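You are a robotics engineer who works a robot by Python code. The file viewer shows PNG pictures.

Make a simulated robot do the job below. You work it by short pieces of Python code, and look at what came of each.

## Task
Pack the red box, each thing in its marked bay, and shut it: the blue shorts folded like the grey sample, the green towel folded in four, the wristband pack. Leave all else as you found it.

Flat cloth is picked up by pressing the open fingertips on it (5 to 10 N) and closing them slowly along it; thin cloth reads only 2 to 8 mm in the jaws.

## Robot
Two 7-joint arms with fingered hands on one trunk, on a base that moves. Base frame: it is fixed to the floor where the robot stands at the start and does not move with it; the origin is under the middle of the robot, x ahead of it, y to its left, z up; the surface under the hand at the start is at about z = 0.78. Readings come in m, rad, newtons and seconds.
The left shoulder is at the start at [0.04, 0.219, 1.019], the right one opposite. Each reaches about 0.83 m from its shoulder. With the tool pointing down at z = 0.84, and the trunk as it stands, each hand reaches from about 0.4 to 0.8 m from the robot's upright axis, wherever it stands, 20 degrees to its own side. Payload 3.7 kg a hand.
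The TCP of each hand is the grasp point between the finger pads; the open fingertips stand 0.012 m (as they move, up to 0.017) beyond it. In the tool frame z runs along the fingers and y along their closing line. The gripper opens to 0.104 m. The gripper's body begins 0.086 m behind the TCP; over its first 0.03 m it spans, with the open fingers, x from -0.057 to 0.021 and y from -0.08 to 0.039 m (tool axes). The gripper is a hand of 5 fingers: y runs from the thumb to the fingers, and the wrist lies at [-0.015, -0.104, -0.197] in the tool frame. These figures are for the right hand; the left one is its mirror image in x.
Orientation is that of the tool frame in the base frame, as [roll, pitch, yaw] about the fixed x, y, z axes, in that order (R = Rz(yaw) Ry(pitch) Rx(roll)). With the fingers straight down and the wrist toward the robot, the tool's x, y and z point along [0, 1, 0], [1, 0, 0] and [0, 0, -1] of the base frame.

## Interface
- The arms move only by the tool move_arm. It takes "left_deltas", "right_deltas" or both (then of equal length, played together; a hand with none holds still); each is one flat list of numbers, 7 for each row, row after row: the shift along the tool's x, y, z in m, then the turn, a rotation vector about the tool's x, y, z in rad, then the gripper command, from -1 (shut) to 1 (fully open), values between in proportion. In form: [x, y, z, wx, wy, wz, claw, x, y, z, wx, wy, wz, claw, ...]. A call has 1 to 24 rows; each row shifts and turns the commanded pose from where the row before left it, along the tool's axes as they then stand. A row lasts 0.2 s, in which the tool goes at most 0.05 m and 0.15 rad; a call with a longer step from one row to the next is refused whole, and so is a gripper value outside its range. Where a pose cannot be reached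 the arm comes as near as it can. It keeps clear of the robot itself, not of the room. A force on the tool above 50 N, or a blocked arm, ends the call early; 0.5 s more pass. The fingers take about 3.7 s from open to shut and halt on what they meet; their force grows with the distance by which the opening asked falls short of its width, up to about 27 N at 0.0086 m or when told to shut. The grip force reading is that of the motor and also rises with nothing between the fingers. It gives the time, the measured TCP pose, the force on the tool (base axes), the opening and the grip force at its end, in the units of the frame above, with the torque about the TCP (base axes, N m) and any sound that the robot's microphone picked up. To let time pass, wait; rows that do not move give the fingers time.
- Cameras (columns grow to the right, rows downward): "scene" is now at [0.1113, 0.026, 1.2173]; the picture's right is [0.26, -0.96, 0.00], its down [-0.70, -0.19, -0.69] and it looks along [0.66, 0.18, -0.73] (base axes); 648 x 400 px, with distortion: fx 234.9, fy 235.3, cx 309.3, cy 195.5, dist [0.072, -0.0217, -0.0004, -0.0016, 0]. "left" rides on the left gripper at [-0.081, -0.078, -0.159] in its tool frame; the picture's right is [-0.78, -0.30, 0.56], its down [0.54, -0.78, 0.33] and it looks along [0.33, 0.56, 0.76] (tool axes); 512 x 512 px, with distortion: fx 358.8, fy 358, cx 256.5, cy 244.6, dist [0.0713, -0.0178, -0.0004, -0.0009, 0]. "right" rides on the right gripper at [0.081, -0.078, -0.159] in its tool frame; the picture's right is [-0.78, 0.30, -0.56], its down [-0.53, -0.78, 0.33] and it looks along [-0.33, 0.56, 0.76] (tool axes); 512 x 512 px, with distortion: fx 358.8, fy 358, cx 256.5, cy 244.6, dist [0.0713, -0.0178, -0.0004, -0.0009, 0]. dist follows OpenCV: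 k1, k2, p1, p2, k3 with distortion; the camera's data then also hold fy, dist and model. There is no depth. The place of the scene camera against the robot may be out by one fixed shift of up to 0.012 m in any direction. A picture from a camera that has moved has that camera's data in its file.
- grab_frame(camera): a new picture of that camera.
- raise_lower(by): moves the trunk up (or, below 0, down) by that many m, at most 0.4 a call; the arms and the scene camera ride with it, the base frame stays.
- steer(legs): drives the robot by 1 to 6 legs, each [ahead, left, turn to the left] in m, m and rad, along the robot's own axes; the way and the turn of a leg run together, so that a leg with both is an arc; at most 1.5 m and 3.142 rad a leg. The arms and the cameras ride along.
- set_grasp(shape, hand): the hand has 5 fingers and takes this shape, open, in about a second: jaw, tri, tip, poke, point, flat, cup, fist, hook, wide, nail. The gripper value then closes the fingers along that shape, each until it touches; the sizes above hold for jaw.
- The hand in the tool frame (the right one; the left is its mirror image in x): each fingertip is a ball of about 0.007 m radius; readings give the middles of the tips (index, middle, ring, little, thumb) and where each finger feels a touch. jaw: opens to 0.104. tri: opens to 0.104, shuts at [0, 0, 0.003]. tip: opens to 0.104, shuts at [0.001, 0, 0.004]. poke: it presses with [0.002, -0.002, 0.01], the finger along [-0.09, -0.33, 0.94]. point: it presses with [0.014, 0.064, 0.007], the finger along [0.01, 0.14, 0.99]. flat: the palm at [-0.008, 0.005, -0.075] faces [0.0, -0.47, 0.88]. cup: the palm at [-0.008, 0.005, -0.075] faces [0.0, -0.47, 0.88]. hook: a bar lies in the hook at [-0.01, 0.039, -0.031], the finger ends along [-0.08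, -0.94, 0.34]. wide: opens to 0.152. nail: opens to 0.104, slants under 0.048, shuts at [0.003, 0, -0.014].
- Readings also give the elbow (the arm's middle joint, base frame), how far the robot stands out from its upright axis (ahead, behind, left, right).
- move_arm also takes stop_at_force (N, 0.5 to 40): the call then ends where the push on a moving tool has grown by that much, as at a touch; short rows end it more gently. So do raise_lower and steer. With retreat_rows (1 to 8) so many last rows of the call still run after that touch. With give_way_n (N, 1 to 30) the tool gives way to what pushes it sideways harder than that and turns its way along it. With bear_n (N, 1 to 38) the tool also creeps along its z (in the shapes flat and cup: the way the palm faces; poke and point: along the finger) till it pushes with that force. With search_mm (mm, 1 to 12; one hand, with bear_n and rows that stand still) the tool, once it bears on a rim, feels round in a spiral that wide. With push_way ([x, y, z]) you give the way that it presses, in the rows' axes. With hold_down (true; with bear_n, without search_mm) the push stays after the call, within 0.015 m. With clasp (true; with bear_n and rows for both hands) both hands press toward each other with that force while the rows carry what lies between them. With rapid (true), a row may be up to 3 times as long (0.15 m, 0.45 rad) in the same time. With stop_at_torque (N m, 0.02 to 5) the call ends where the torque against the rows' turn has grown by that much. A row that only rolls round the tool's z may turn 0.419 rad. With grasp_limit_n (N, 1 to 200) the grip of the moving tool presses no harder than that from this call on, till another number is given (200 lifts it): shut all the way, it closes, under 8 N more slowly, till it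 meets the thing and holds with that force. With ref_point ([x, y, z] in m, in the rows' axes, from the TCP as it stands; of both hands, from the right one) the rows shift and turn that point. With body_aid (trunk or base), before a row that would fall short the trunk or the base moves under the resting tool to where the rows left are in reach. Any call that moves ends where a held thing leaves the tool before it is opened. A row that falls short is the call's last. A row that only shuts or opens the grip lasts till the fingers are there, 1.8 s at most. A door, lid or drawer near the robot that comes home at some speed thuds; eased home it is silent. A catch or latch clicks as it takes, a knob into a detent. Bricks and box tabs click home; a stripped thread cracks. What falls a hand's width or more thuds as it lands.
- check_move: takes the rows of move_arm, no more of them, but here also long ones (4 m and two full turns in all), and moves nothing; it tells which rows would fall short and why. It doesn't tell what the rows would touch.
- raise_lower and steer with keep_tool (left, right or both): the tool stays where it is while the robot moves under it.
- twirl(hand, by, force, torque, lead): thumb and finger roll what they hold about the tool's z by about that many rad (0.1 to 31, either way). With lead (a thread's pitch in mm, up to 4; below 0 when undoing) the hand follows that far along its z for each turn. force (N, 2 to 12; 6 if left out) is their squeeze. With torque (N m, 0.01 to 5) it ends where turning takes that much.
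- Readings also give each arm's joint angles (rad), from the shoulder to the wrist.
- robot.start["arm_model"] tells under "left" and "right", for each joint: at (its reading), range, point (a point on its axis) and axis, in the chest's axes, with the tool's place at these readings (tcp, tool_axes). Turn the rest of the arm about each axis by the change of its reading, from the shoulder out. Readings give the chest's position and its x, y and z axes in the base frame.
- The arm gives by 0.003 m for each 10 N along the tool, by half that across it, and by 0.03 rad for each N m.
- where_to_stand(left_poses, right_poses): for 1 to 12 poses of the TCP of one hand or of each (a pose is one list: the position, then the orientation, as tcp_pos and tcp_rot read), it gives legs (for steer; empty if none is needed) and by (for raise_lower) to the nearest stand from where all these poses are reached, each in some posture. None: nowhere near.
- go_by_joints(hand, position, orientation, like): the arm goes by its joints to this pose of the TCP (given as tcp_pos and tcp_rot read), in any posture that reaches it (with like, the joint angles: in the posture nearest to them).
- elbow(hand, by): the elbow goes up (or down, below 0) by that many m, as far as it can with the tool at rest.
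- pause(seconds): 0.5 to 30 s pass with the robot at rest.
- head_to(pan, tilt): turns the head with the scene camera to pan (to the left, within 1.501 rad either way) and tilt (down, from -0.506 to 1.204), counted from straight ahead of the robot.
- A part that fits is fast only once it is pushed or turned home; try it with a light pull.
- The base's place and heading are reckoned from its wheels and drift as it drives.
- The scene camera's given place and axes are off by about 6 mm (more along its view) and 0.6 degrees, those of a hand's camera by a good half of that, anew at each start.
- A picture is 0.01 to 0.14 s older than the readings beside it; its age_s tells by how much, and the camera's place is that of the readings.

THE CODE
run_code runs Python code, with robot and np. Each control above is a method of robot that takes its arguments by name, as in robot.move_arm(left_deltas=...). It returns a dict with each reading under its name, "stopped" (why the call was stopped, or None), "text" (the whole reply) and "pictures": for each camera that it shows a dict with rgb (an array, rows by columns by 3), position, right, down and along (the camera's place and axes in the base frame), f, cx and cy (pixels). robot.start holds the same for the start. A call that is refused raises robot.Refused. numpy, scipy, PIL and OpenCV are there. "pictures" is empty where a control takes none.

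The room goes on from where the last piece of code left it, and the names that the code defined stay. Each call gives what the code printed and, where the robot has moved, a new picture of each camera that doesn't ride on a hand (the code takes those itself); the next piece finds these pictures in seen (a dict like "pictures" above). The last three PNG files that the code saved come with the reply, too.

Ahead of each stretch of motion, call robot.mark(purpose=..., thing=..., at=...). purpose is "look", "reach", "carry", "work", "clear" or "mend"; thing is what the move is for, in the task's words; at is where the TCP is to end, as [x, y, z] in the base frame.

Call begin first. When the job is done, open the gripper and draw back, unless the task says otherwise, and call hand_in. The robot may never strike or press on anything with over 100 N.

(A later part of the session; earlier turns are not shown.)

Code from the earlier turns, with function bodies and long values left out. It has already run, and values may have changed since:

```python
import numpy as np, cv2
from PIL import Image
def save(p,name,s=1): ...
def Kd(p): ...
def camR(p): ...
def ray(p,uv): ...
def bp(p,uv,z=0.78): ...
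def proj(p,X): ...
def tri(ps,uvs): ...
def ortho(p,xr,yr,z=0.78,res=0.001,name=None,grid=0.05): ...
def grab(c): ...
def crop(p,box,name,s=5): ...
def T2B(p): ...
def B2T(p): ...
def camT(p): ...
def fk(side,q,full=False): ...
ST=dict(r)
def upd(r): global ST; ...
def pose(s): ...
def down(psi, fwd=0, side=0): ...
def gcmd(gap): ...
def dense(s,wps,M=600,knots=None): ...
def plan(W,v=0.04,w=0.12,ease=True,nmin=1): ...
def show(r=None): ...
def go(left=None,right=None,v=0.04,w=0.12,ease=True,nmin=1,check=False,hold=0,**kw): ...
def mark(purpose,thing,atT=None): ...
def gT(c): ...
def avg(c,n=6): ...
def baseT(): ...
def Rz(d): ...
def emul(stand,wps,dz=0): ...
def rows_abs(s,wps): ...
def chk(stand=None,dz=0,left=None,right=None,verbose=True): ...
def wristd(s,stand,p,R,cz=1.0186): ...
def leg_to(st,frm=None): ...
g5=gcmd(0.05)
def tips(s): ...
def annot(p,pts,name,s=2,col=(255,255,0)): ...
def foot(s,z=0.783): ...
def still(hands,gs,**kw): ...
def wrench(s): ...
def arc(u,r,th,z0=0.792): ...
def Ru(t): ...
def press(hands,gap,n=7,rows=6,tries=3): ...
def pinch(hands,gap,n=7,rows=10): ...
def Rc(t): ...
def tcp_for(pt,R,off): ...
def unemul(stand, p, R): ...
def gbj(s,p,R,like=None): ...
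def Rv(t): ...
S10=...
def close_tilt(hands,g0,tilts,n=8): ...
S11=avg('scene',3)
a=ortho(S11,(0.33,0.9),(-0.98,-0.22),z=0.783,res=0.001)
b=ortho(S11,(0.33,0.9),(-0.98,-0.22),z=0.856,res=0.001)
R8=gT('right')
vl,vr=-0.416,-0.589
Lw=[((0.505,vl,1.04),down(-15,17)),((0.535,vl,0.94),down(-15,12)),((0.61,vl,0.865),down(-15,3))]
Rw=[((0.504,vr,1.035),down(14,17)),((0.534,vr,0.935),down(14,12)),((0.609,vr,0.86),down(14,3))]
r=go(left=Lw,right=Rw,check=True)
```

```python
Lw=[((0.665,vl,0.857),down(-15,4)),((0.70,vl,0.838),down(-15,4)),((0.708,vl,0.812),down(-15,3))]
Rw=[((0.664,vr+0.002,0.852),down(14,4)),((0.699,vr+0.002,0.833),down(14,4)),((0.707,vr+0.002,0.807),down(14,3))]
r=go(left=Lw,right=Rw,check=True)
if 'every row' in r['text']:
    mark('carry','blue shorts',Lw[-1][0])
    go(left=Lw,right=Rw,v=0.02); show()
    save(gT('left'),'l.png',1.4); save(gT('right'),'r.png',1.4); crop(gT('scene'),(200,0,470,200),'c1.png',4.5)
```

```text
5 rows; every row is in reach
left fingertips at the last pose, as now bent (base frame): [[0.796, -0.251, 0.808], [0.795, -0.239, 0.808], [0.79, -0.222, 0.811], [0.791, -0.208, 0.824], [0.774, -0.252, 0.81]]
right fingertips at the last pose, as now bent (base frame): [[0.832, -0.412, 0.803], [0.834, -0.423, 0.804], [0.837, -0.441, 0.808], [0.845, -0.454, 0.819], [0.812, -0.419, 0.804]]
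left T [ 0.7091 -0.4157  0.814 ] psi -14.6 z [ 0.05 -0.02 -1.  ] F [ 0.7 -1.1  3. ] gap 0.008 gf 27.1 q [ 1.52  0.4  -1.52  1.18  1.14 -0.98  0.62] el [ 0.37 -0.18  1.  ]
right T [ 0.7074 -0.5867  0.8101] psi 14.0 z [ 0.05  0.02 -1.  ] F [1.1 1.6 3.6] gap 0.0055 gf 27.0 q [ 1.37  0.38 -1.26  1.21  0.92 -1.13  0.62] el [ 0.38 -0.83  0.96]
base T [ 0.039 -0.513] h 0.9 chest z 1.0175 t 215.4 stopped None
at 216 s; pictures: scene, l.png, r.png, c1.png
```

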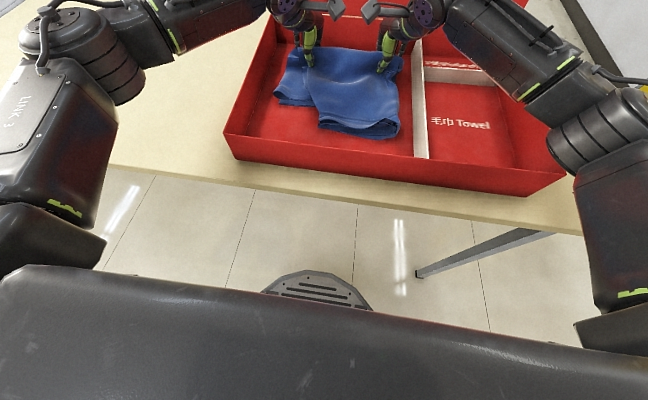

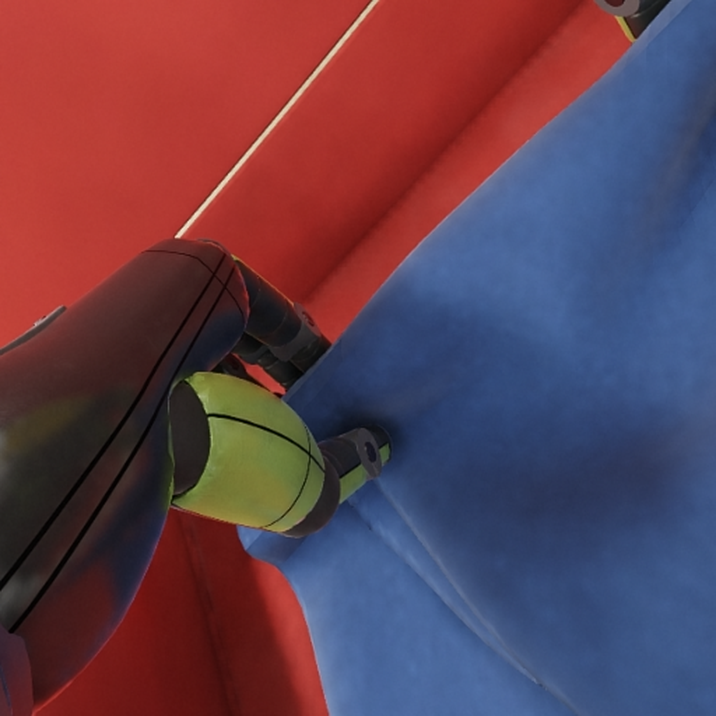

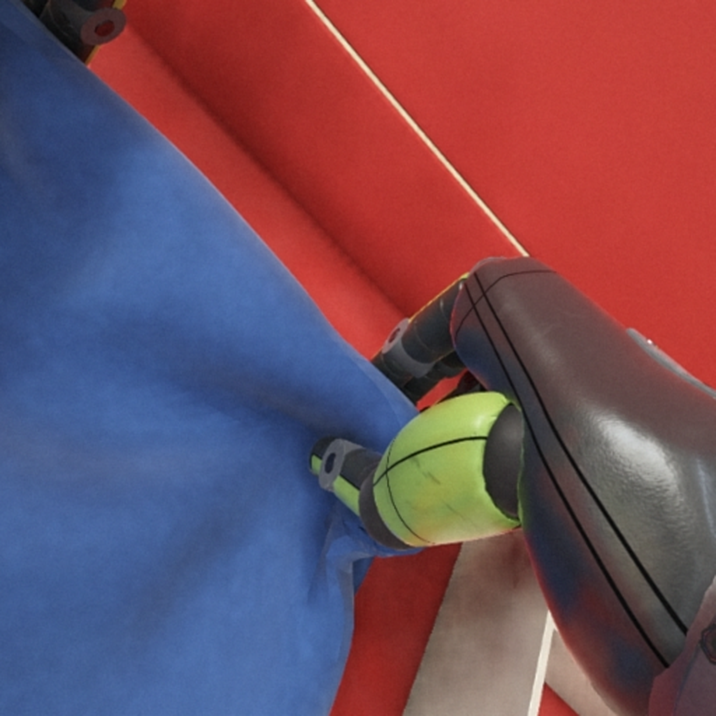

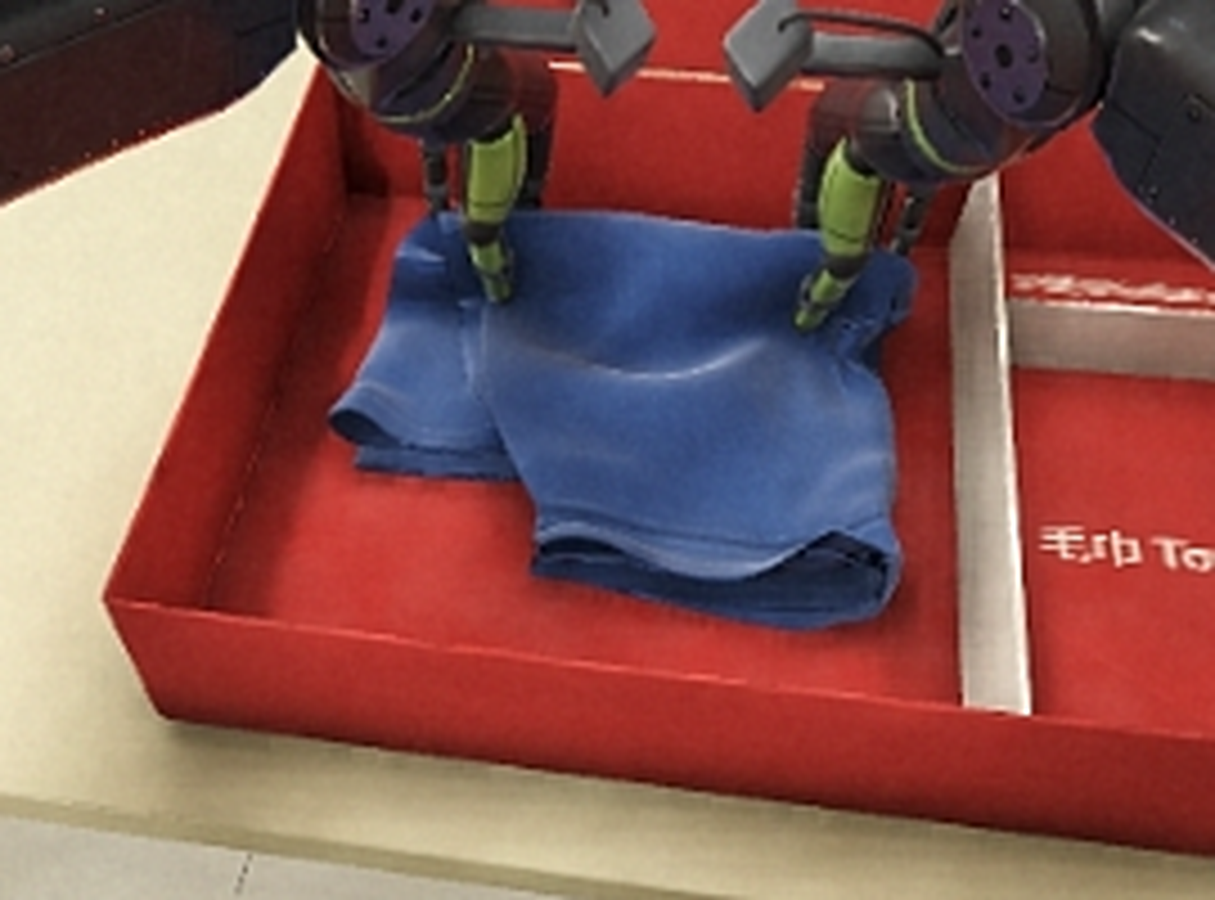

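```python
Lb=[((0.709,vl,0.816),down(-15,4),gcmd(0.018)),((0.712,vl,0.822),down(-15,6),gcmd(0.04))]
Rb=[((0.708,vr+0.002,0.812),down(14,4),gcmd(0.018)),((0.711,vr+0.002,0.818),down(14,6),gcmd(0.04))]
Lc=[((0.728,vl+0.002,0.842),down(-15,10),gcmd(0.045)),((0.728,vl+0.01,0.89),down(-15,12),gcmd(0.05)),((0.66,vl+0.05,0.96),down(-15,8),gcmd(0.05))]
Rc_=[((0.727,vr+0.002,0.838),down(14,10),gcmd(0.045)),((0.727,vr-0.005,0.886),down(14,12),gcmd(0.05)),((0.66,vr-0.05,0.96),down(14,8),gcmd(0.05))]
r=go(left=Lb+Lc,right=Rb+Rc_,check=True)
if 'every row' in r['text']:
    mark('clear','blue shorts',Lc[-1][0])
    go(left=Lb,right=Rb,nmin=7,ease=False)
    go(left=Lc,right=Rc_,v=0.022); show()
    S12=avg('scene',3); crop(S12,(200,0,470,200),'c1.png',4.5); save(gT('left'),'l.png',1.4); save(gT('right'),'r.png',1.4)
```

```text
7 rows; every row is in reach
left fingertips at the last pose, as now bent (base frame): [[0.738, -0.214, 0.956], [0.737, -0.201, 0.956], [0.732, -0.185, 0.958], [0.732, -0.171, 0.971], [0.716, -0.214, 0.956]]
right fingertips at the last pose, as now bent (base frame): [[0.797, -0.471, 0.954], [0.8, -0.483, 0.955], [0.802, -0.501, 0.959], [0.809, -0.515, 0.97], [0.778, -0.479, 0.954]]
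left T [ 0.659  -0.3659  0.9594] psi -14.8 z [ 0.14 -0.04 -0.99] F [-0.1  0.1 -0.5] gap 0.0489 gf 0.0 q [ 1.74  0.64 -1.41  1.49  1.24 -1.18  0.63] el [ 0.33 -0.12  1.06]
right T [ 0.6605 -0.6399  0.9598] psi 14.3 z [ 0.14  0.03 -0.99] F [-0.1  0.1  0.1] gap 0.0491 gf 0.0 q [ 1.57  0.59 -1.14  1.52  1.06 -1.36  0.63] el [ 0.36 -0.89  1.02]
base T [ 0.039 -0.513] h 0.9 chest z 1.0143 t 225.9 stopped None
at 226 s; pictures: scene, c1.png, l.png, r.png
```

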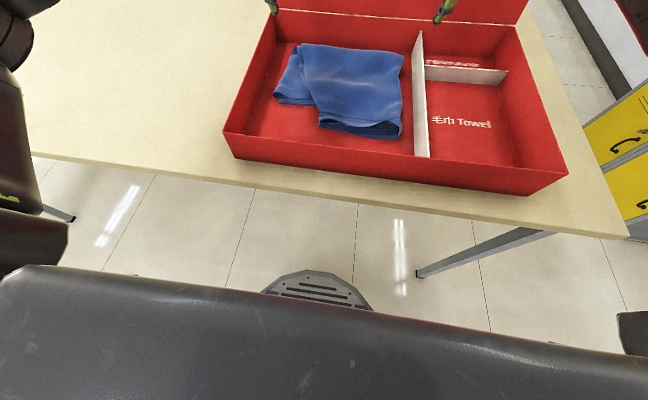

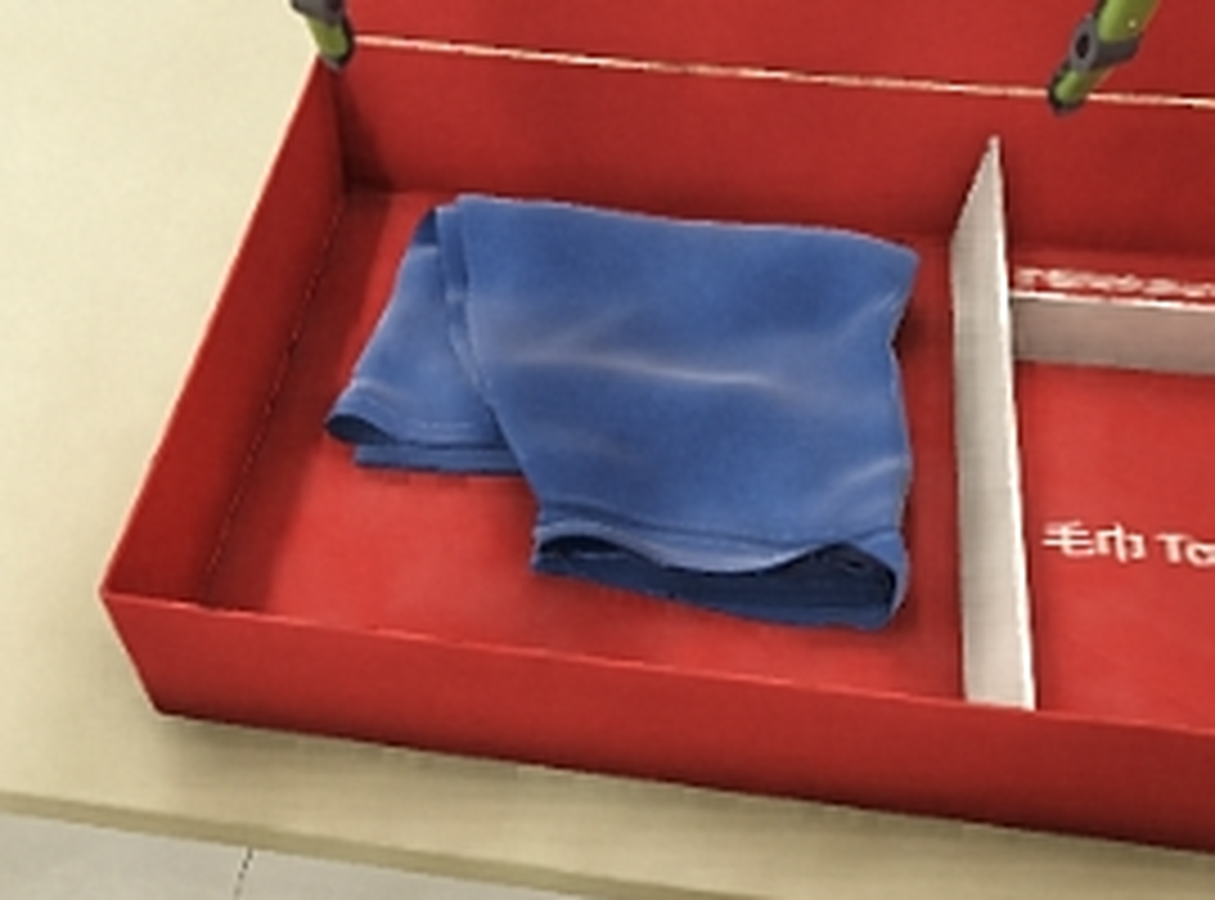

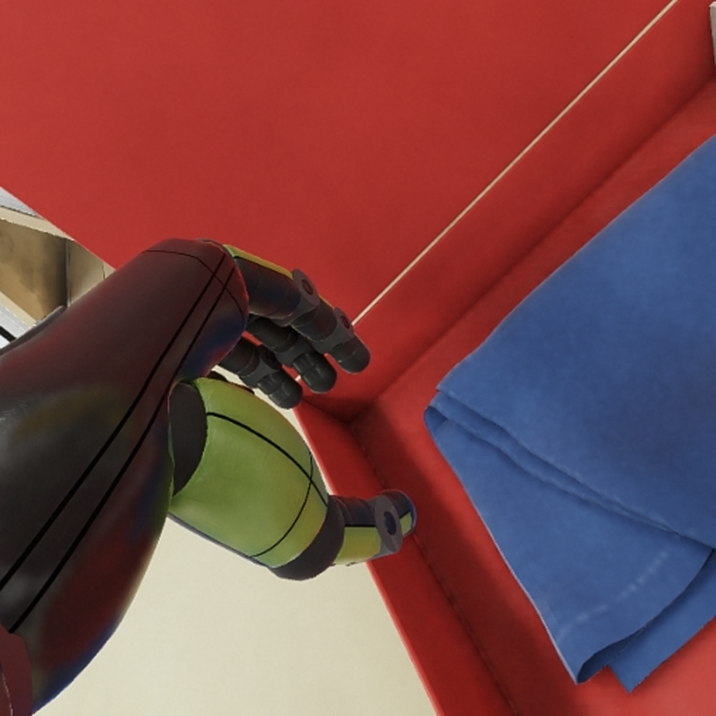

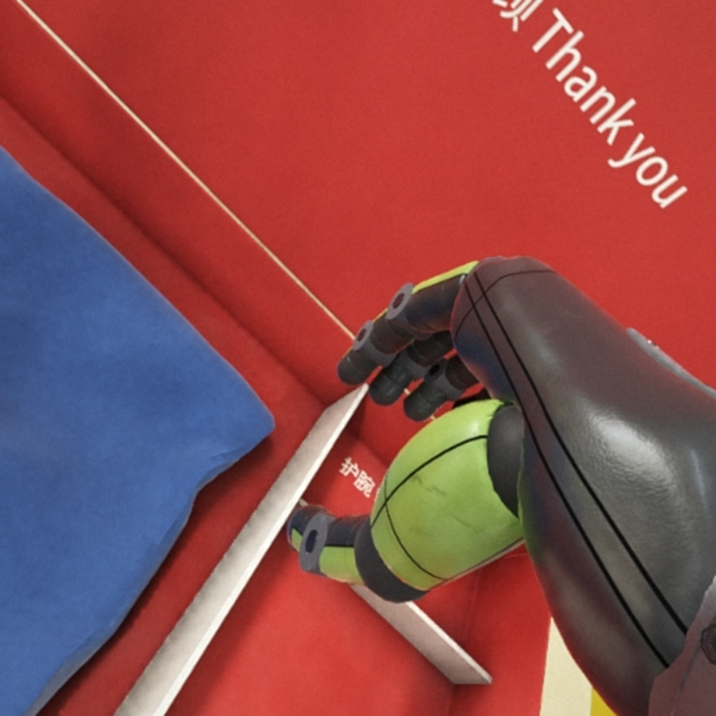

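```python
L9=avg('left',3); R9=avg('right',3)
def sc(x,y,x0=200,y0=0,s=4.5): return (x0+x/s-.5,y0+y/s-.5)
print('fold L',tri([S12,L9],[sc(460,197),(438/1.4,389/1.4)]))
print('fold R',tri([S12,R9],[sc(917,255),(274/1.4,425/1.4)]))
print('hem low',tri([S12,L9],[sc(355,466),(630/1.4,692/1.4)]))
print('hem up',tri([S12,L9],[sc(326,425),(580/1.4,683/1.4)]))
print('box back L floor',tri([S12,L9],[sc(345,188),(352/1.4,420/1.4)]))
print('divider top back',tri([S12,R9],[sc(995,137),(365/1.4,383/1.4)]))
ortho(S12,(0.4,0.85),(-0.72,-0.26),z=0.795,res=0.0005,name='o0.png')
print(wristd('right',baseT(),*pose('right')))
```

```text
fold L (array([ 0.76920678, -0.37660757,  0.79933008]), [0.0006021054831656256, 0.0006021054831655856])
fold R (array([ 0.73901773, -0.63921055,  0.81014432]), [0.002143408549837234, 0.002143408549837335])
hem low (array([ 0.57605613, -0.35078019,  0.77267653]), [0.0010171453113238086, 0.0010171453113238462])
hem up (array([ 0.5883329 , -0.33482665,  0.78606887]), [0.00012454018586017767, 0.00012454018586021537])
box back L floor (array([ 0.85464332, -0.28299061,  0.74409408]), [0.0028353280494699635, 0.0028353280494700273])
divider top back (array([ 0.80428149, -0.67135564,  0.83555797]), [0.0019417781019090074, 0.001941778101909027])
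(np.float64(0.472), array([ 0.49, -0.18,  1.14]))
at 226 s; pictures: o0.png
```

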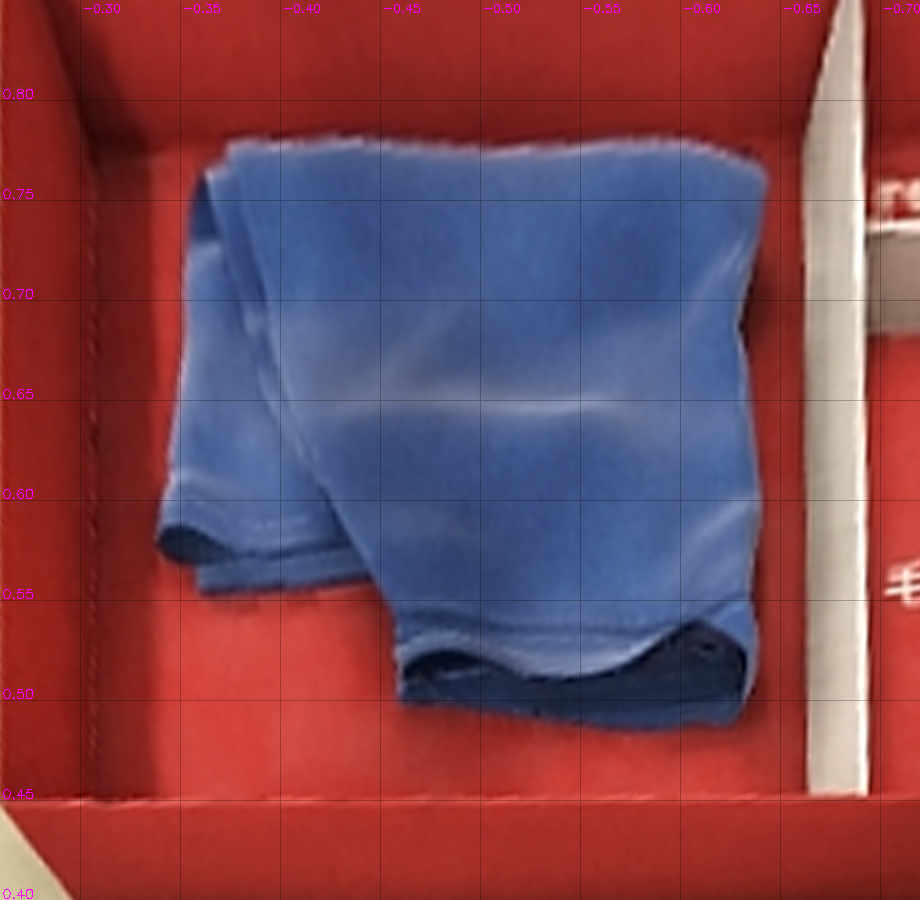

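```python
mark('reach','green towel',(0.58,0.66,0.96))
upd(robot.steer(legs=[leg_to((-0.03,0.54,0))])); show()
S13=avg('scene',4); L9=avg('left',4); R9=avg('right',4)
crop(S13,(190,20,400,180),'c1.png',6); save(L9,'l.png',2); save(R9,'r.png',2)
```

```text
left T [0.5958 0.6726 0.9595] psi -15.8 z [ 0.13 -0.04 -0.99] F [ 0.1 -0.1 -0.5] gap 0.0489 gf 0.2 q [ 1.74  0.64 -1.41  1.49  1.24 -1.18  0.63] el [0.28 0.93 1.06]
right T [0.5922 0.3985 0.9594] psi 13.3 z [ 0.14  0.03 -0.99] F [-0.1  0.1  0.1] gap 0.0491 gf 0.0 q [ 1.57  0.59 -1.14  1.52  1.06 -1.36  0.63] el [0.29 0.15 1.02]
base T [-0.025  0.531] h 0.1 chest z 1.0142 t 231.5 stopped None
at 232 s; pictures: scene, c1.png, l.png, r.png
```

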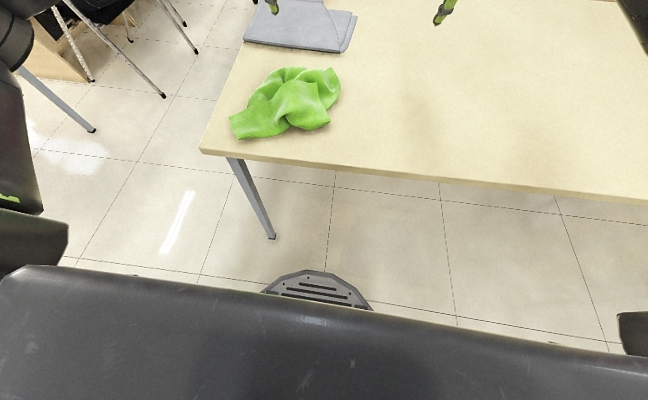

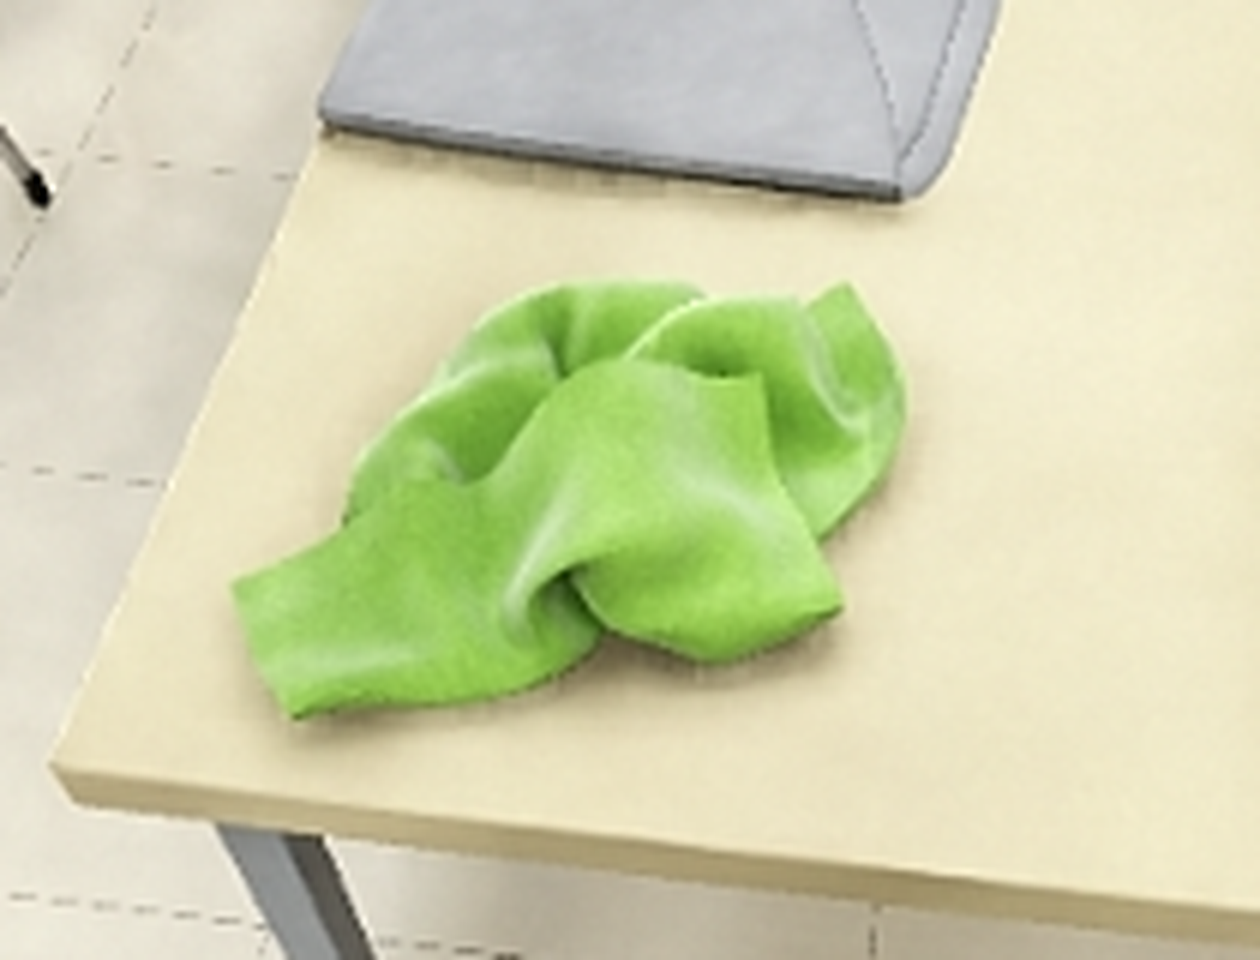

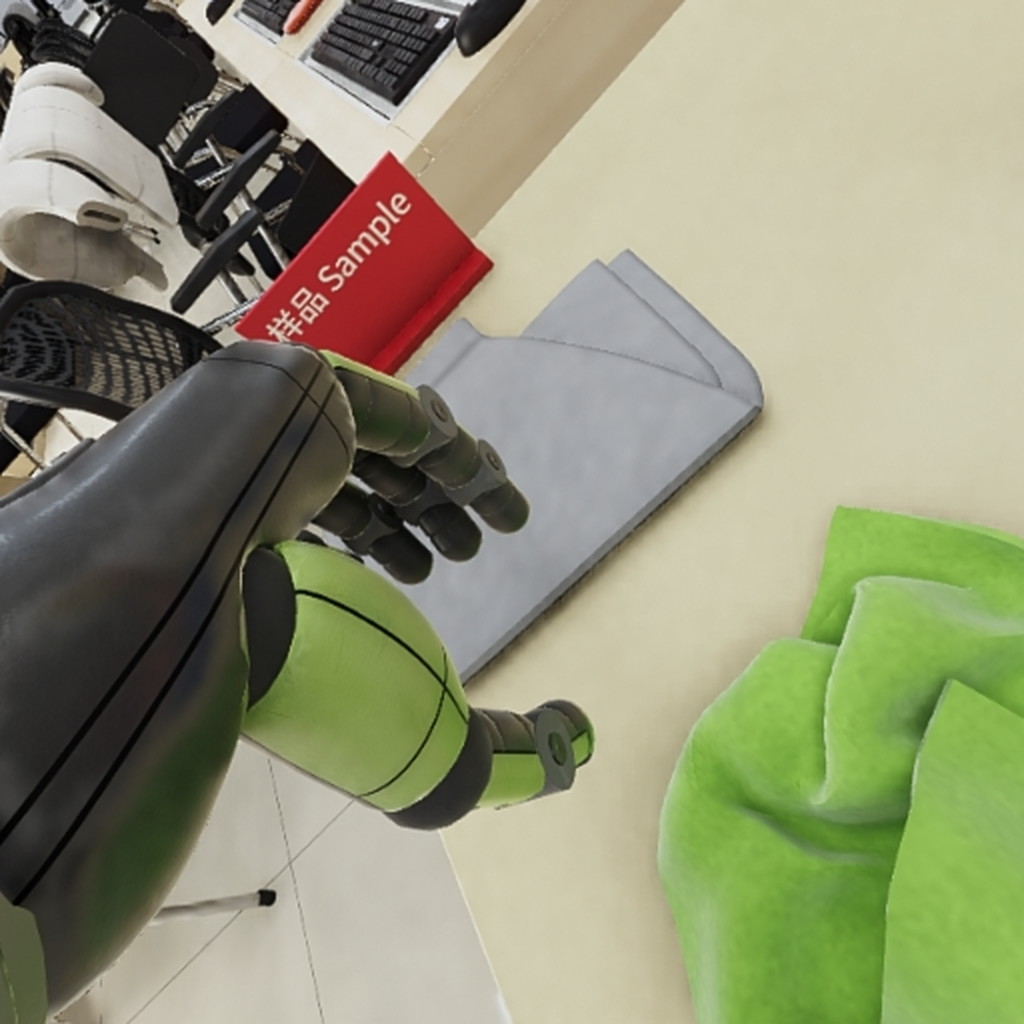

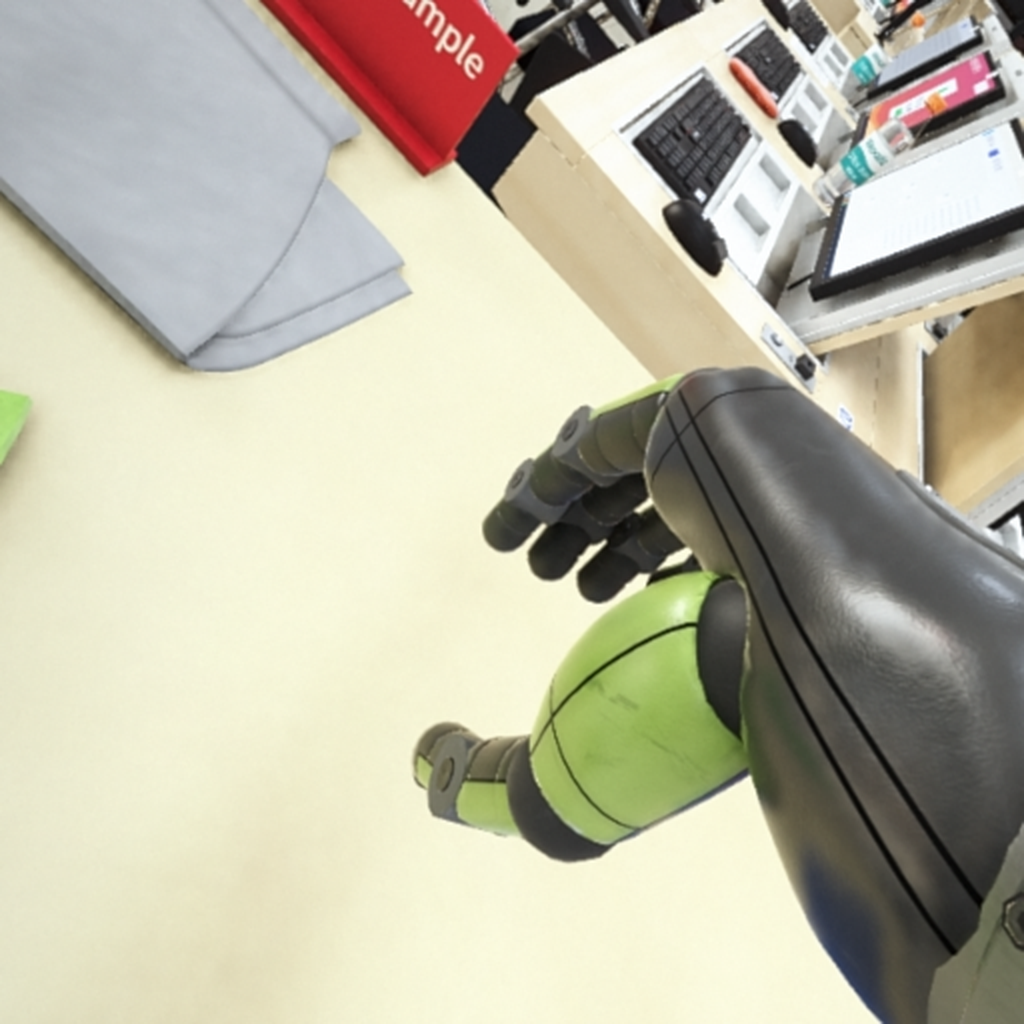

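```python
def sc2(x,y): return sc(x,y,190,20,6)
print('c1',tri([S13,L9,R9],[sc2(848,283),(838/2,506/2),(30/2,397/2)]))
print('B',tri([S13,L9],[sc2(761,375),(950/2,680/2)]))
crop(S10,(50,50,210,150),'c2.png',8)
ortho(S13,(0.33,0.72),(0.48,0.86),z=0.79,res=0.0004,name='o0.png')
```

```text
c1 (array([0.65030695, 0.57360781, 0.78344698]), [0.0021298208654213337, 0.0036744787404406508, 0.0020051082947863037])
B (array([0.56504137, 0.60140696, 0.80059969]), [0.001207540024584357, 0.0012075400245841659])
at 232 s; pictures: c2.png, o0.png
```

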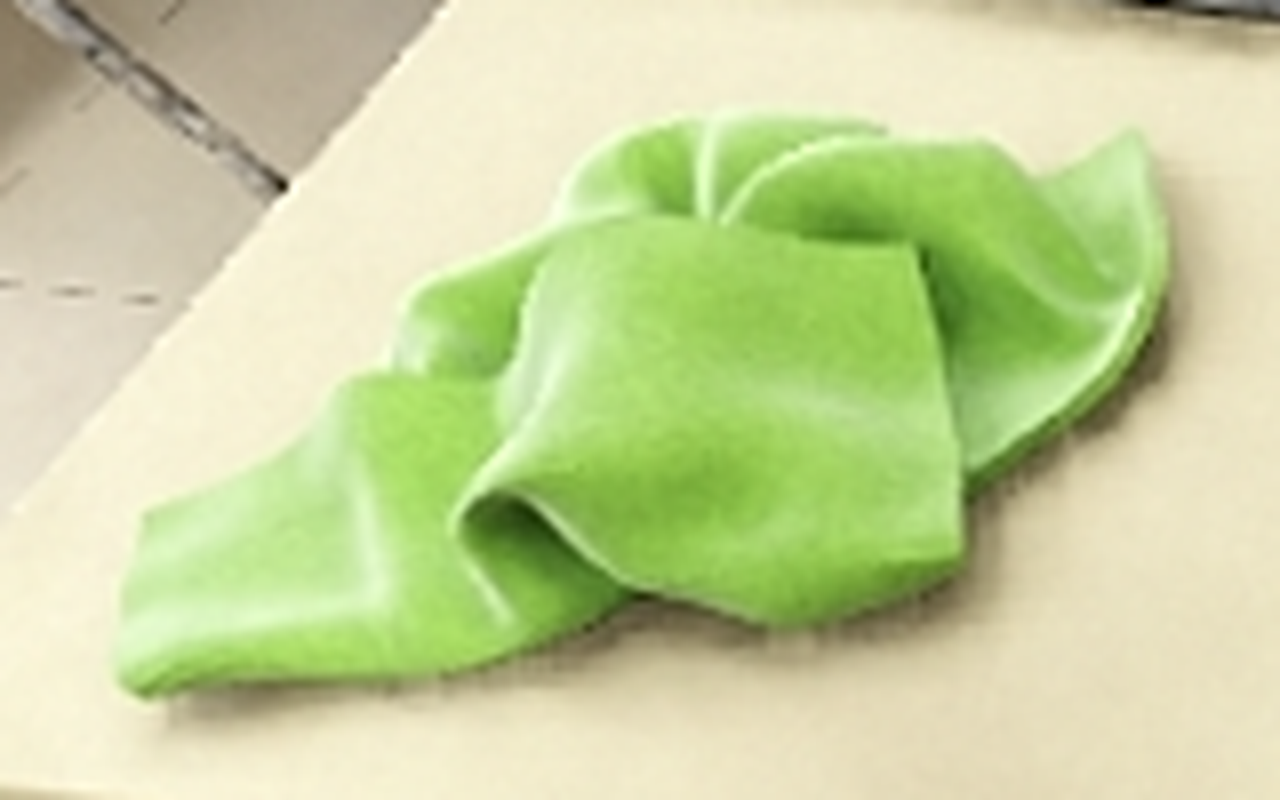

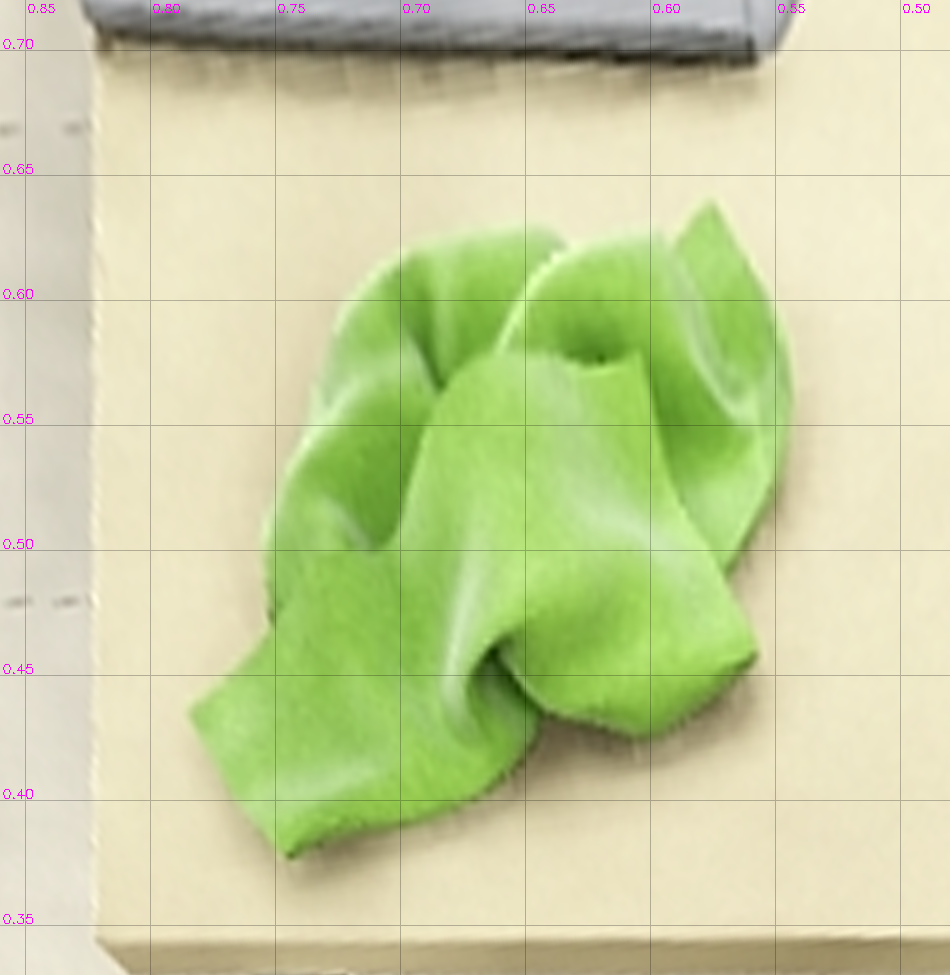

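```python
Lw=[((0.50,0.75,0.91),down(2,2),g5),((0.445,0.768,0.86),down(14,-2),g5)]
Rw=[((0.565,0.52,0.93),down(5,0),g5),((0.545,0.585,0.885),down(-5,-10),g5)]
r=go(left=Lw,right=Rw,check=True)
if 'every row' in r['text']:
    mark('reach','green towel',Lw[-1][0])
    go(left=Lw,right=Rw,v=0.035); show()
    L10=avg('left',3); R10=avg('right',3); annot(L10,foot('left',0.787),'l.png'); annot(R10,foot('right',0.80),'r.png')
```

```text
7 rows; every row is in reach
left fingertips at the last pose, as now bent (base frame): [[0.296, 0.857, 0.854], [0.288, 0.872, 0.854], [0.281, 0.887, 0.858], [0.276, 0.901, 0.87], [0.235, 0.833, 0.858]]
right fingertips at the last pose, as now bent (base frame): [[0.432, 0.701, 0.875], [0.435, 0.684, 0.875], [0.438, 0.668, 0.879], [0.445, 0.654, 0.891], [0.37, 0.687, 0.887]]
left T [0.4453 0.7685 0.8595] psi 14.1 z [-0.03 -0.01 -1.  ] F [ 0.   0.  -0.5] gap 0.0489 gf 0.0 q [ 1.66  1.   -1.5   2.12  1.08 -1.53  1.35] el [0.2  1.01 1.03]
right T [0.5446 0.5854 0.8844] psi -4.9 z [-0.17  0.02 -0.98] F [0.  0.  0.1] gap 0.0491 gf 0.1 q [ 1.57  0.02 -1.27  1.15  1.01 -1.65  1.12] el [0.33 0.33 1.02]
base T [-0.025  0.531] h 0.2 chest z 1.014 t 234.4 stopped None
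at 234 s; pictures: scene, l.png, r.png
```

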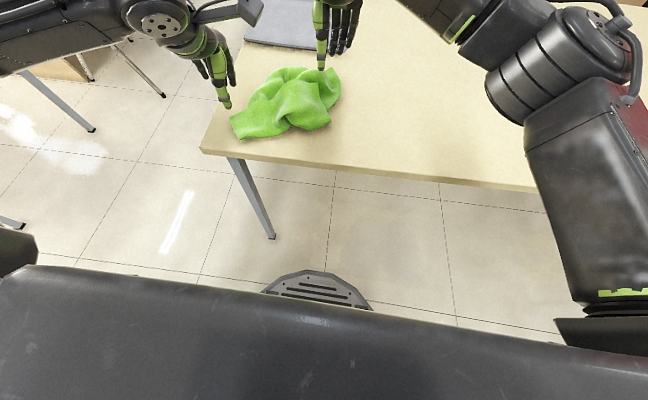

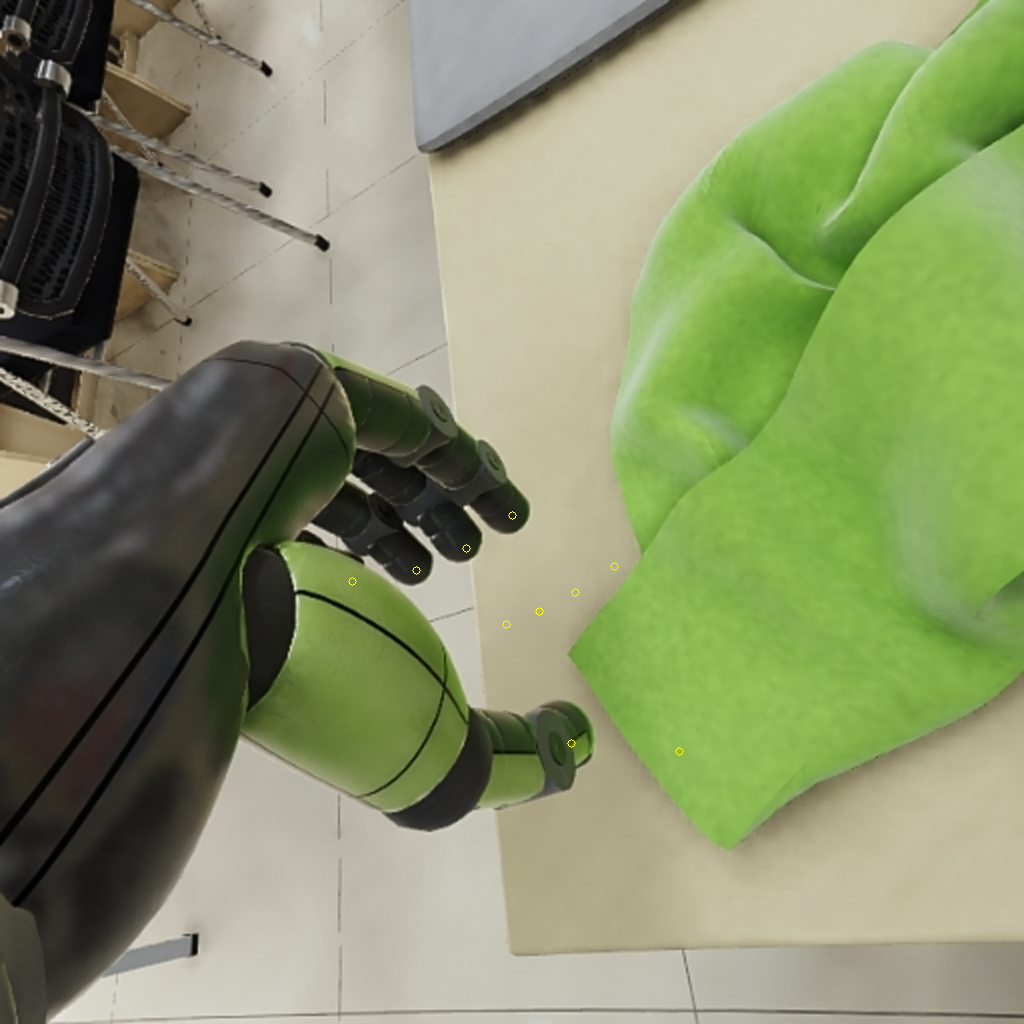

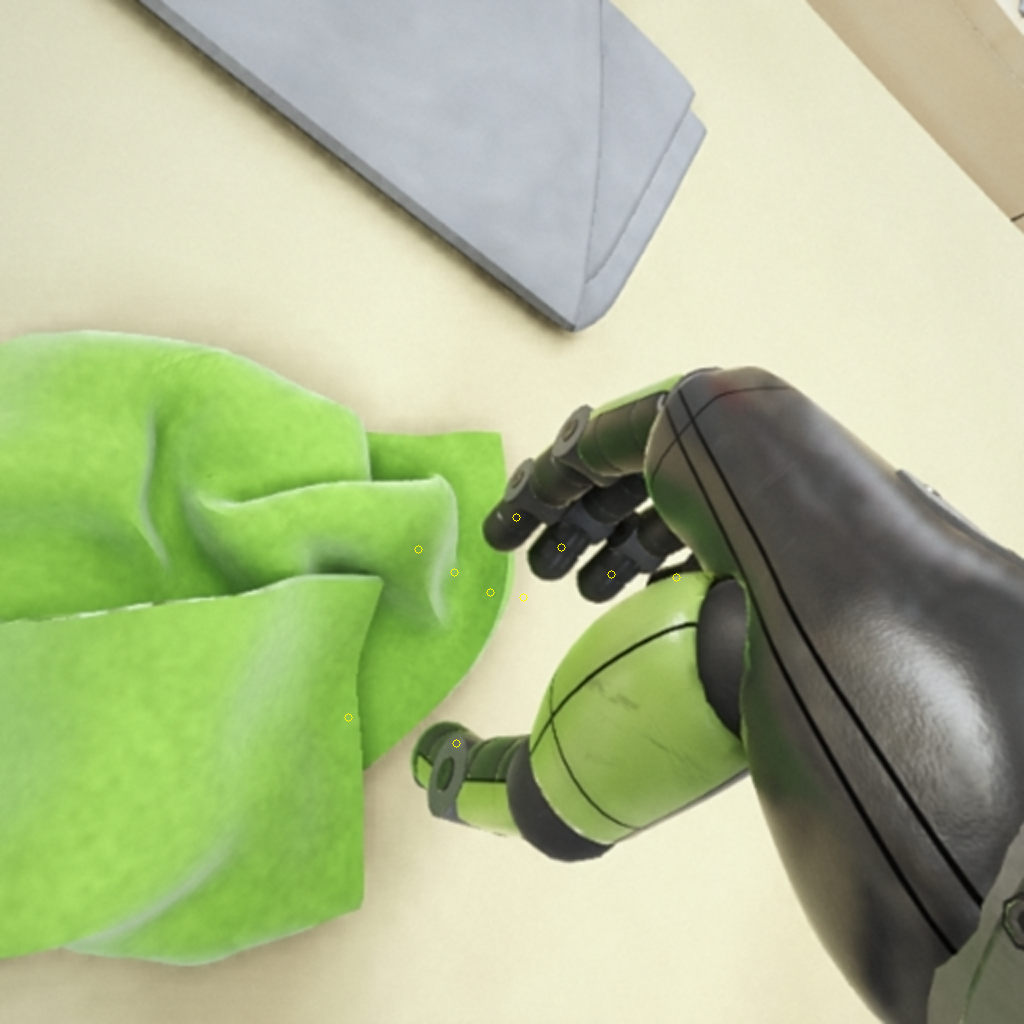

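```python
print('B',tri([S13,L9,R10],[sc2(761,375),(950/2,680/2),(382/2,577/2)]))
print('B',tri([L9,R10],[(950/2,680/2),(382/2,577/2)]))
print('ridge',tri([L9,R10],[(858/2,585/2),(440/2,478/2)]))
print('A',tri([S13,L10],[sc2(232,586),(569/2,653/2)]))
g45=gcmd(0.046)
RL=down(22,-3)
Lw=[((0.446,0.772,0.83),RL,g45),((0.446,0.772,0.805),RL,g45)]
mark('reach','green towel',Lw[-1][0])
go(left=Lw,v=0.025)
r=press(['left'],0.046,7,rows=6); show(); print(wrench('left'),tips('left').round(4))
save(gT('left'),'l0.png',1.5)
if ST['left_ft_force'][2]>4:
    mark('work','green towel',pose('left')[0])
    r=close_tilt(['left'],0.046,[0,0,0.5,0.6,0.7,0.7,0.7,0.3,0,0],7); show(); print(ST['left_fingertips'])
save(gT('left'),'l.png',1.5)
```

```text
B (array([0.56093604, 0.60043079, 0.8049915 ]), [0.0020230651028264523, 0.0030276164054018027, 0.0027178401567806965])
B (array([0.55744096, 0.6023672 , 0.82055115]), [0.0021248615271815996, 0.0021248615271817275])
ridge (array([0.59970209, 0.59748118, 0.82239188]), [0.003024327947138385, 0.003024327947138504])
A (array([0.4568462 , 0.8016641 , 0.76587924]), [0.0025533176792799372, 0.002553317679279754])
left T [0.446  0.771  0.7959] psi 21.8 z [-0.04 -0.02 -1.  ] F [ 0.2 -0.3  6.9] gap 0.0462 gf 0.2 q [ 1.52  0.98 -1.57  2.11  0.92 -1.52  1.54] el [0.21 1.01 1.  ]
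right T [0.5444 0.5853 0.8844] psi -4.9 z [-0.17  0.02 -0.98] F [0.  0.  0.2] gap 0.0491 gf 0.1 q [ 1.57  0.02 -1.27  1.15  1.01 -1.65  1.12] el [0.33 0.33 1.02]
base T [-0.025  0.531] h 0.1 chest z 1.0139 t 237.1 stopped None
(array([-0.38, -0.17, -6.9 ]), array([-0.218, -0.052,  0.024])) [[0.4756 0.7764 0.7905]
 [0.4694 0.7917 0.791 ]
 [0.4646 0.8077 0.7948]
 [0.4609 0.8233 0.8064]
 [0.4162 0.7596 0.7944]]
left T [0.4464 0.773  0.7948] psi 22.2 z [-0.1  -0.04 -0.99] F [-0.2  2.3  8.3] gap 0.0107 gf 27.3 q [ 1.52  0.97 -1.55  2.06  1.   -1.52  1.49] el [0.21 1.   1.01]
right T [0.5442 0.5856 0.8846] psi -4.9 z [-0.17  0.02 -0.98] F [0.1 0.2 0.2] gap 0.0491 gf 0.1 q [ 1.57  0.02 -1.27  1.15  1.01 -1.65  1.12] el [0.33 0.33 1.02]
base T [-0.025  0.531] h 0.2 chest z 1.014 t 240.4 stopped None
[[-0.0065, 0.0113, 0.003], [0.0101, 0.0113, 0.0021], [0.0271, 0.0093, 0.0001], [0.0419, 0.0103, -0.0122], [-0.0017, -0.0036, -0.0005]]
at 241 s; pictures: scene, l0.png, l.png
```

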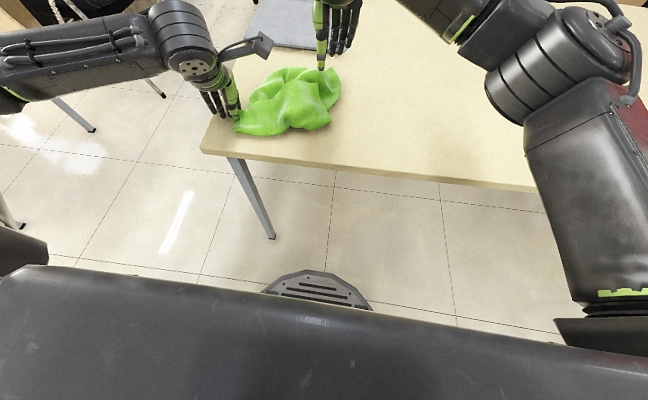

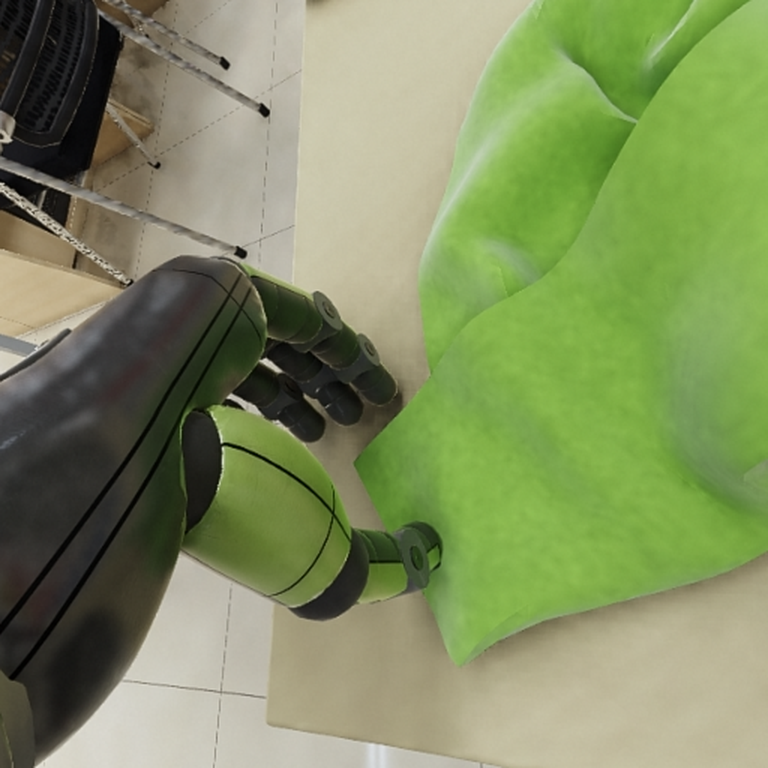

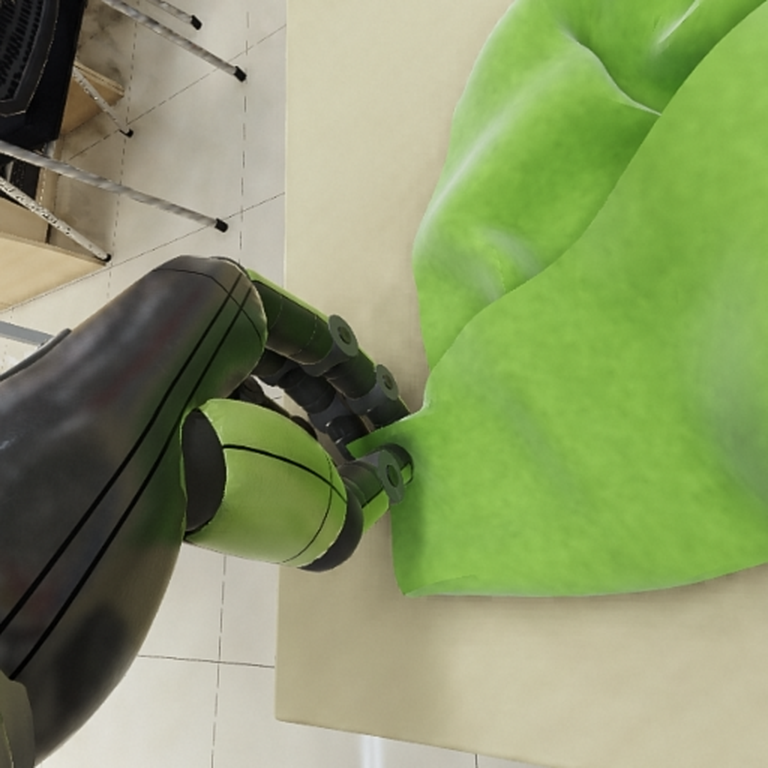

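```python
CC={'right':(0.0032,-0.0024),'left':(0.0024,0.003)}
def cor(p,s):
    q=dict(p); q['position']=np.array(p['position'])+CC[s][0]*np.array(p['right'])+CC[s][1]*np.array(p['down']); return q
def hc(s,n=1): return cor(avg(s,n),s)
print('B',tri([cor(L9,'left'),cor(R10,'right')],[(950/2-.5,680/2-.5),(382/2-.5,577/2-.5)]))
print('ridge',tri([cor(L9,'left'),cor(R10,'right')],[(858/2-.5,585/2-.5),(440/2-.5,478/2-.5)]))
print('c1',tri([cor(L9,'left'),cor(R10,'right')],[(838/2-.5,506/2-.5),(501/2-.5,433/2-.5)]))
R11=hc('right',3); annot(R11,foot('right',0.81),'r.png')
ortho(R11,(0.44,0.68),(0.52,0.72),z=0.812,res=0.0003,grid=0.02,name='o0.png')
```

```text
B (array([0.55770573, 0.60207163, 0.82099189]), [0.0012900784242734623, 0.0012900784242736668])
ridge (array([0.59881379, 0.5977806 , 0.82540837]), [0.0004890031962988506, 0.0004890031962987144])
c1 (array([0.6359314 , 0.57632434, 0.80981669]), [0.00018126680303762803, 0.00018126680303750506])
at 241 s; pictures: r.png, o0.png
```

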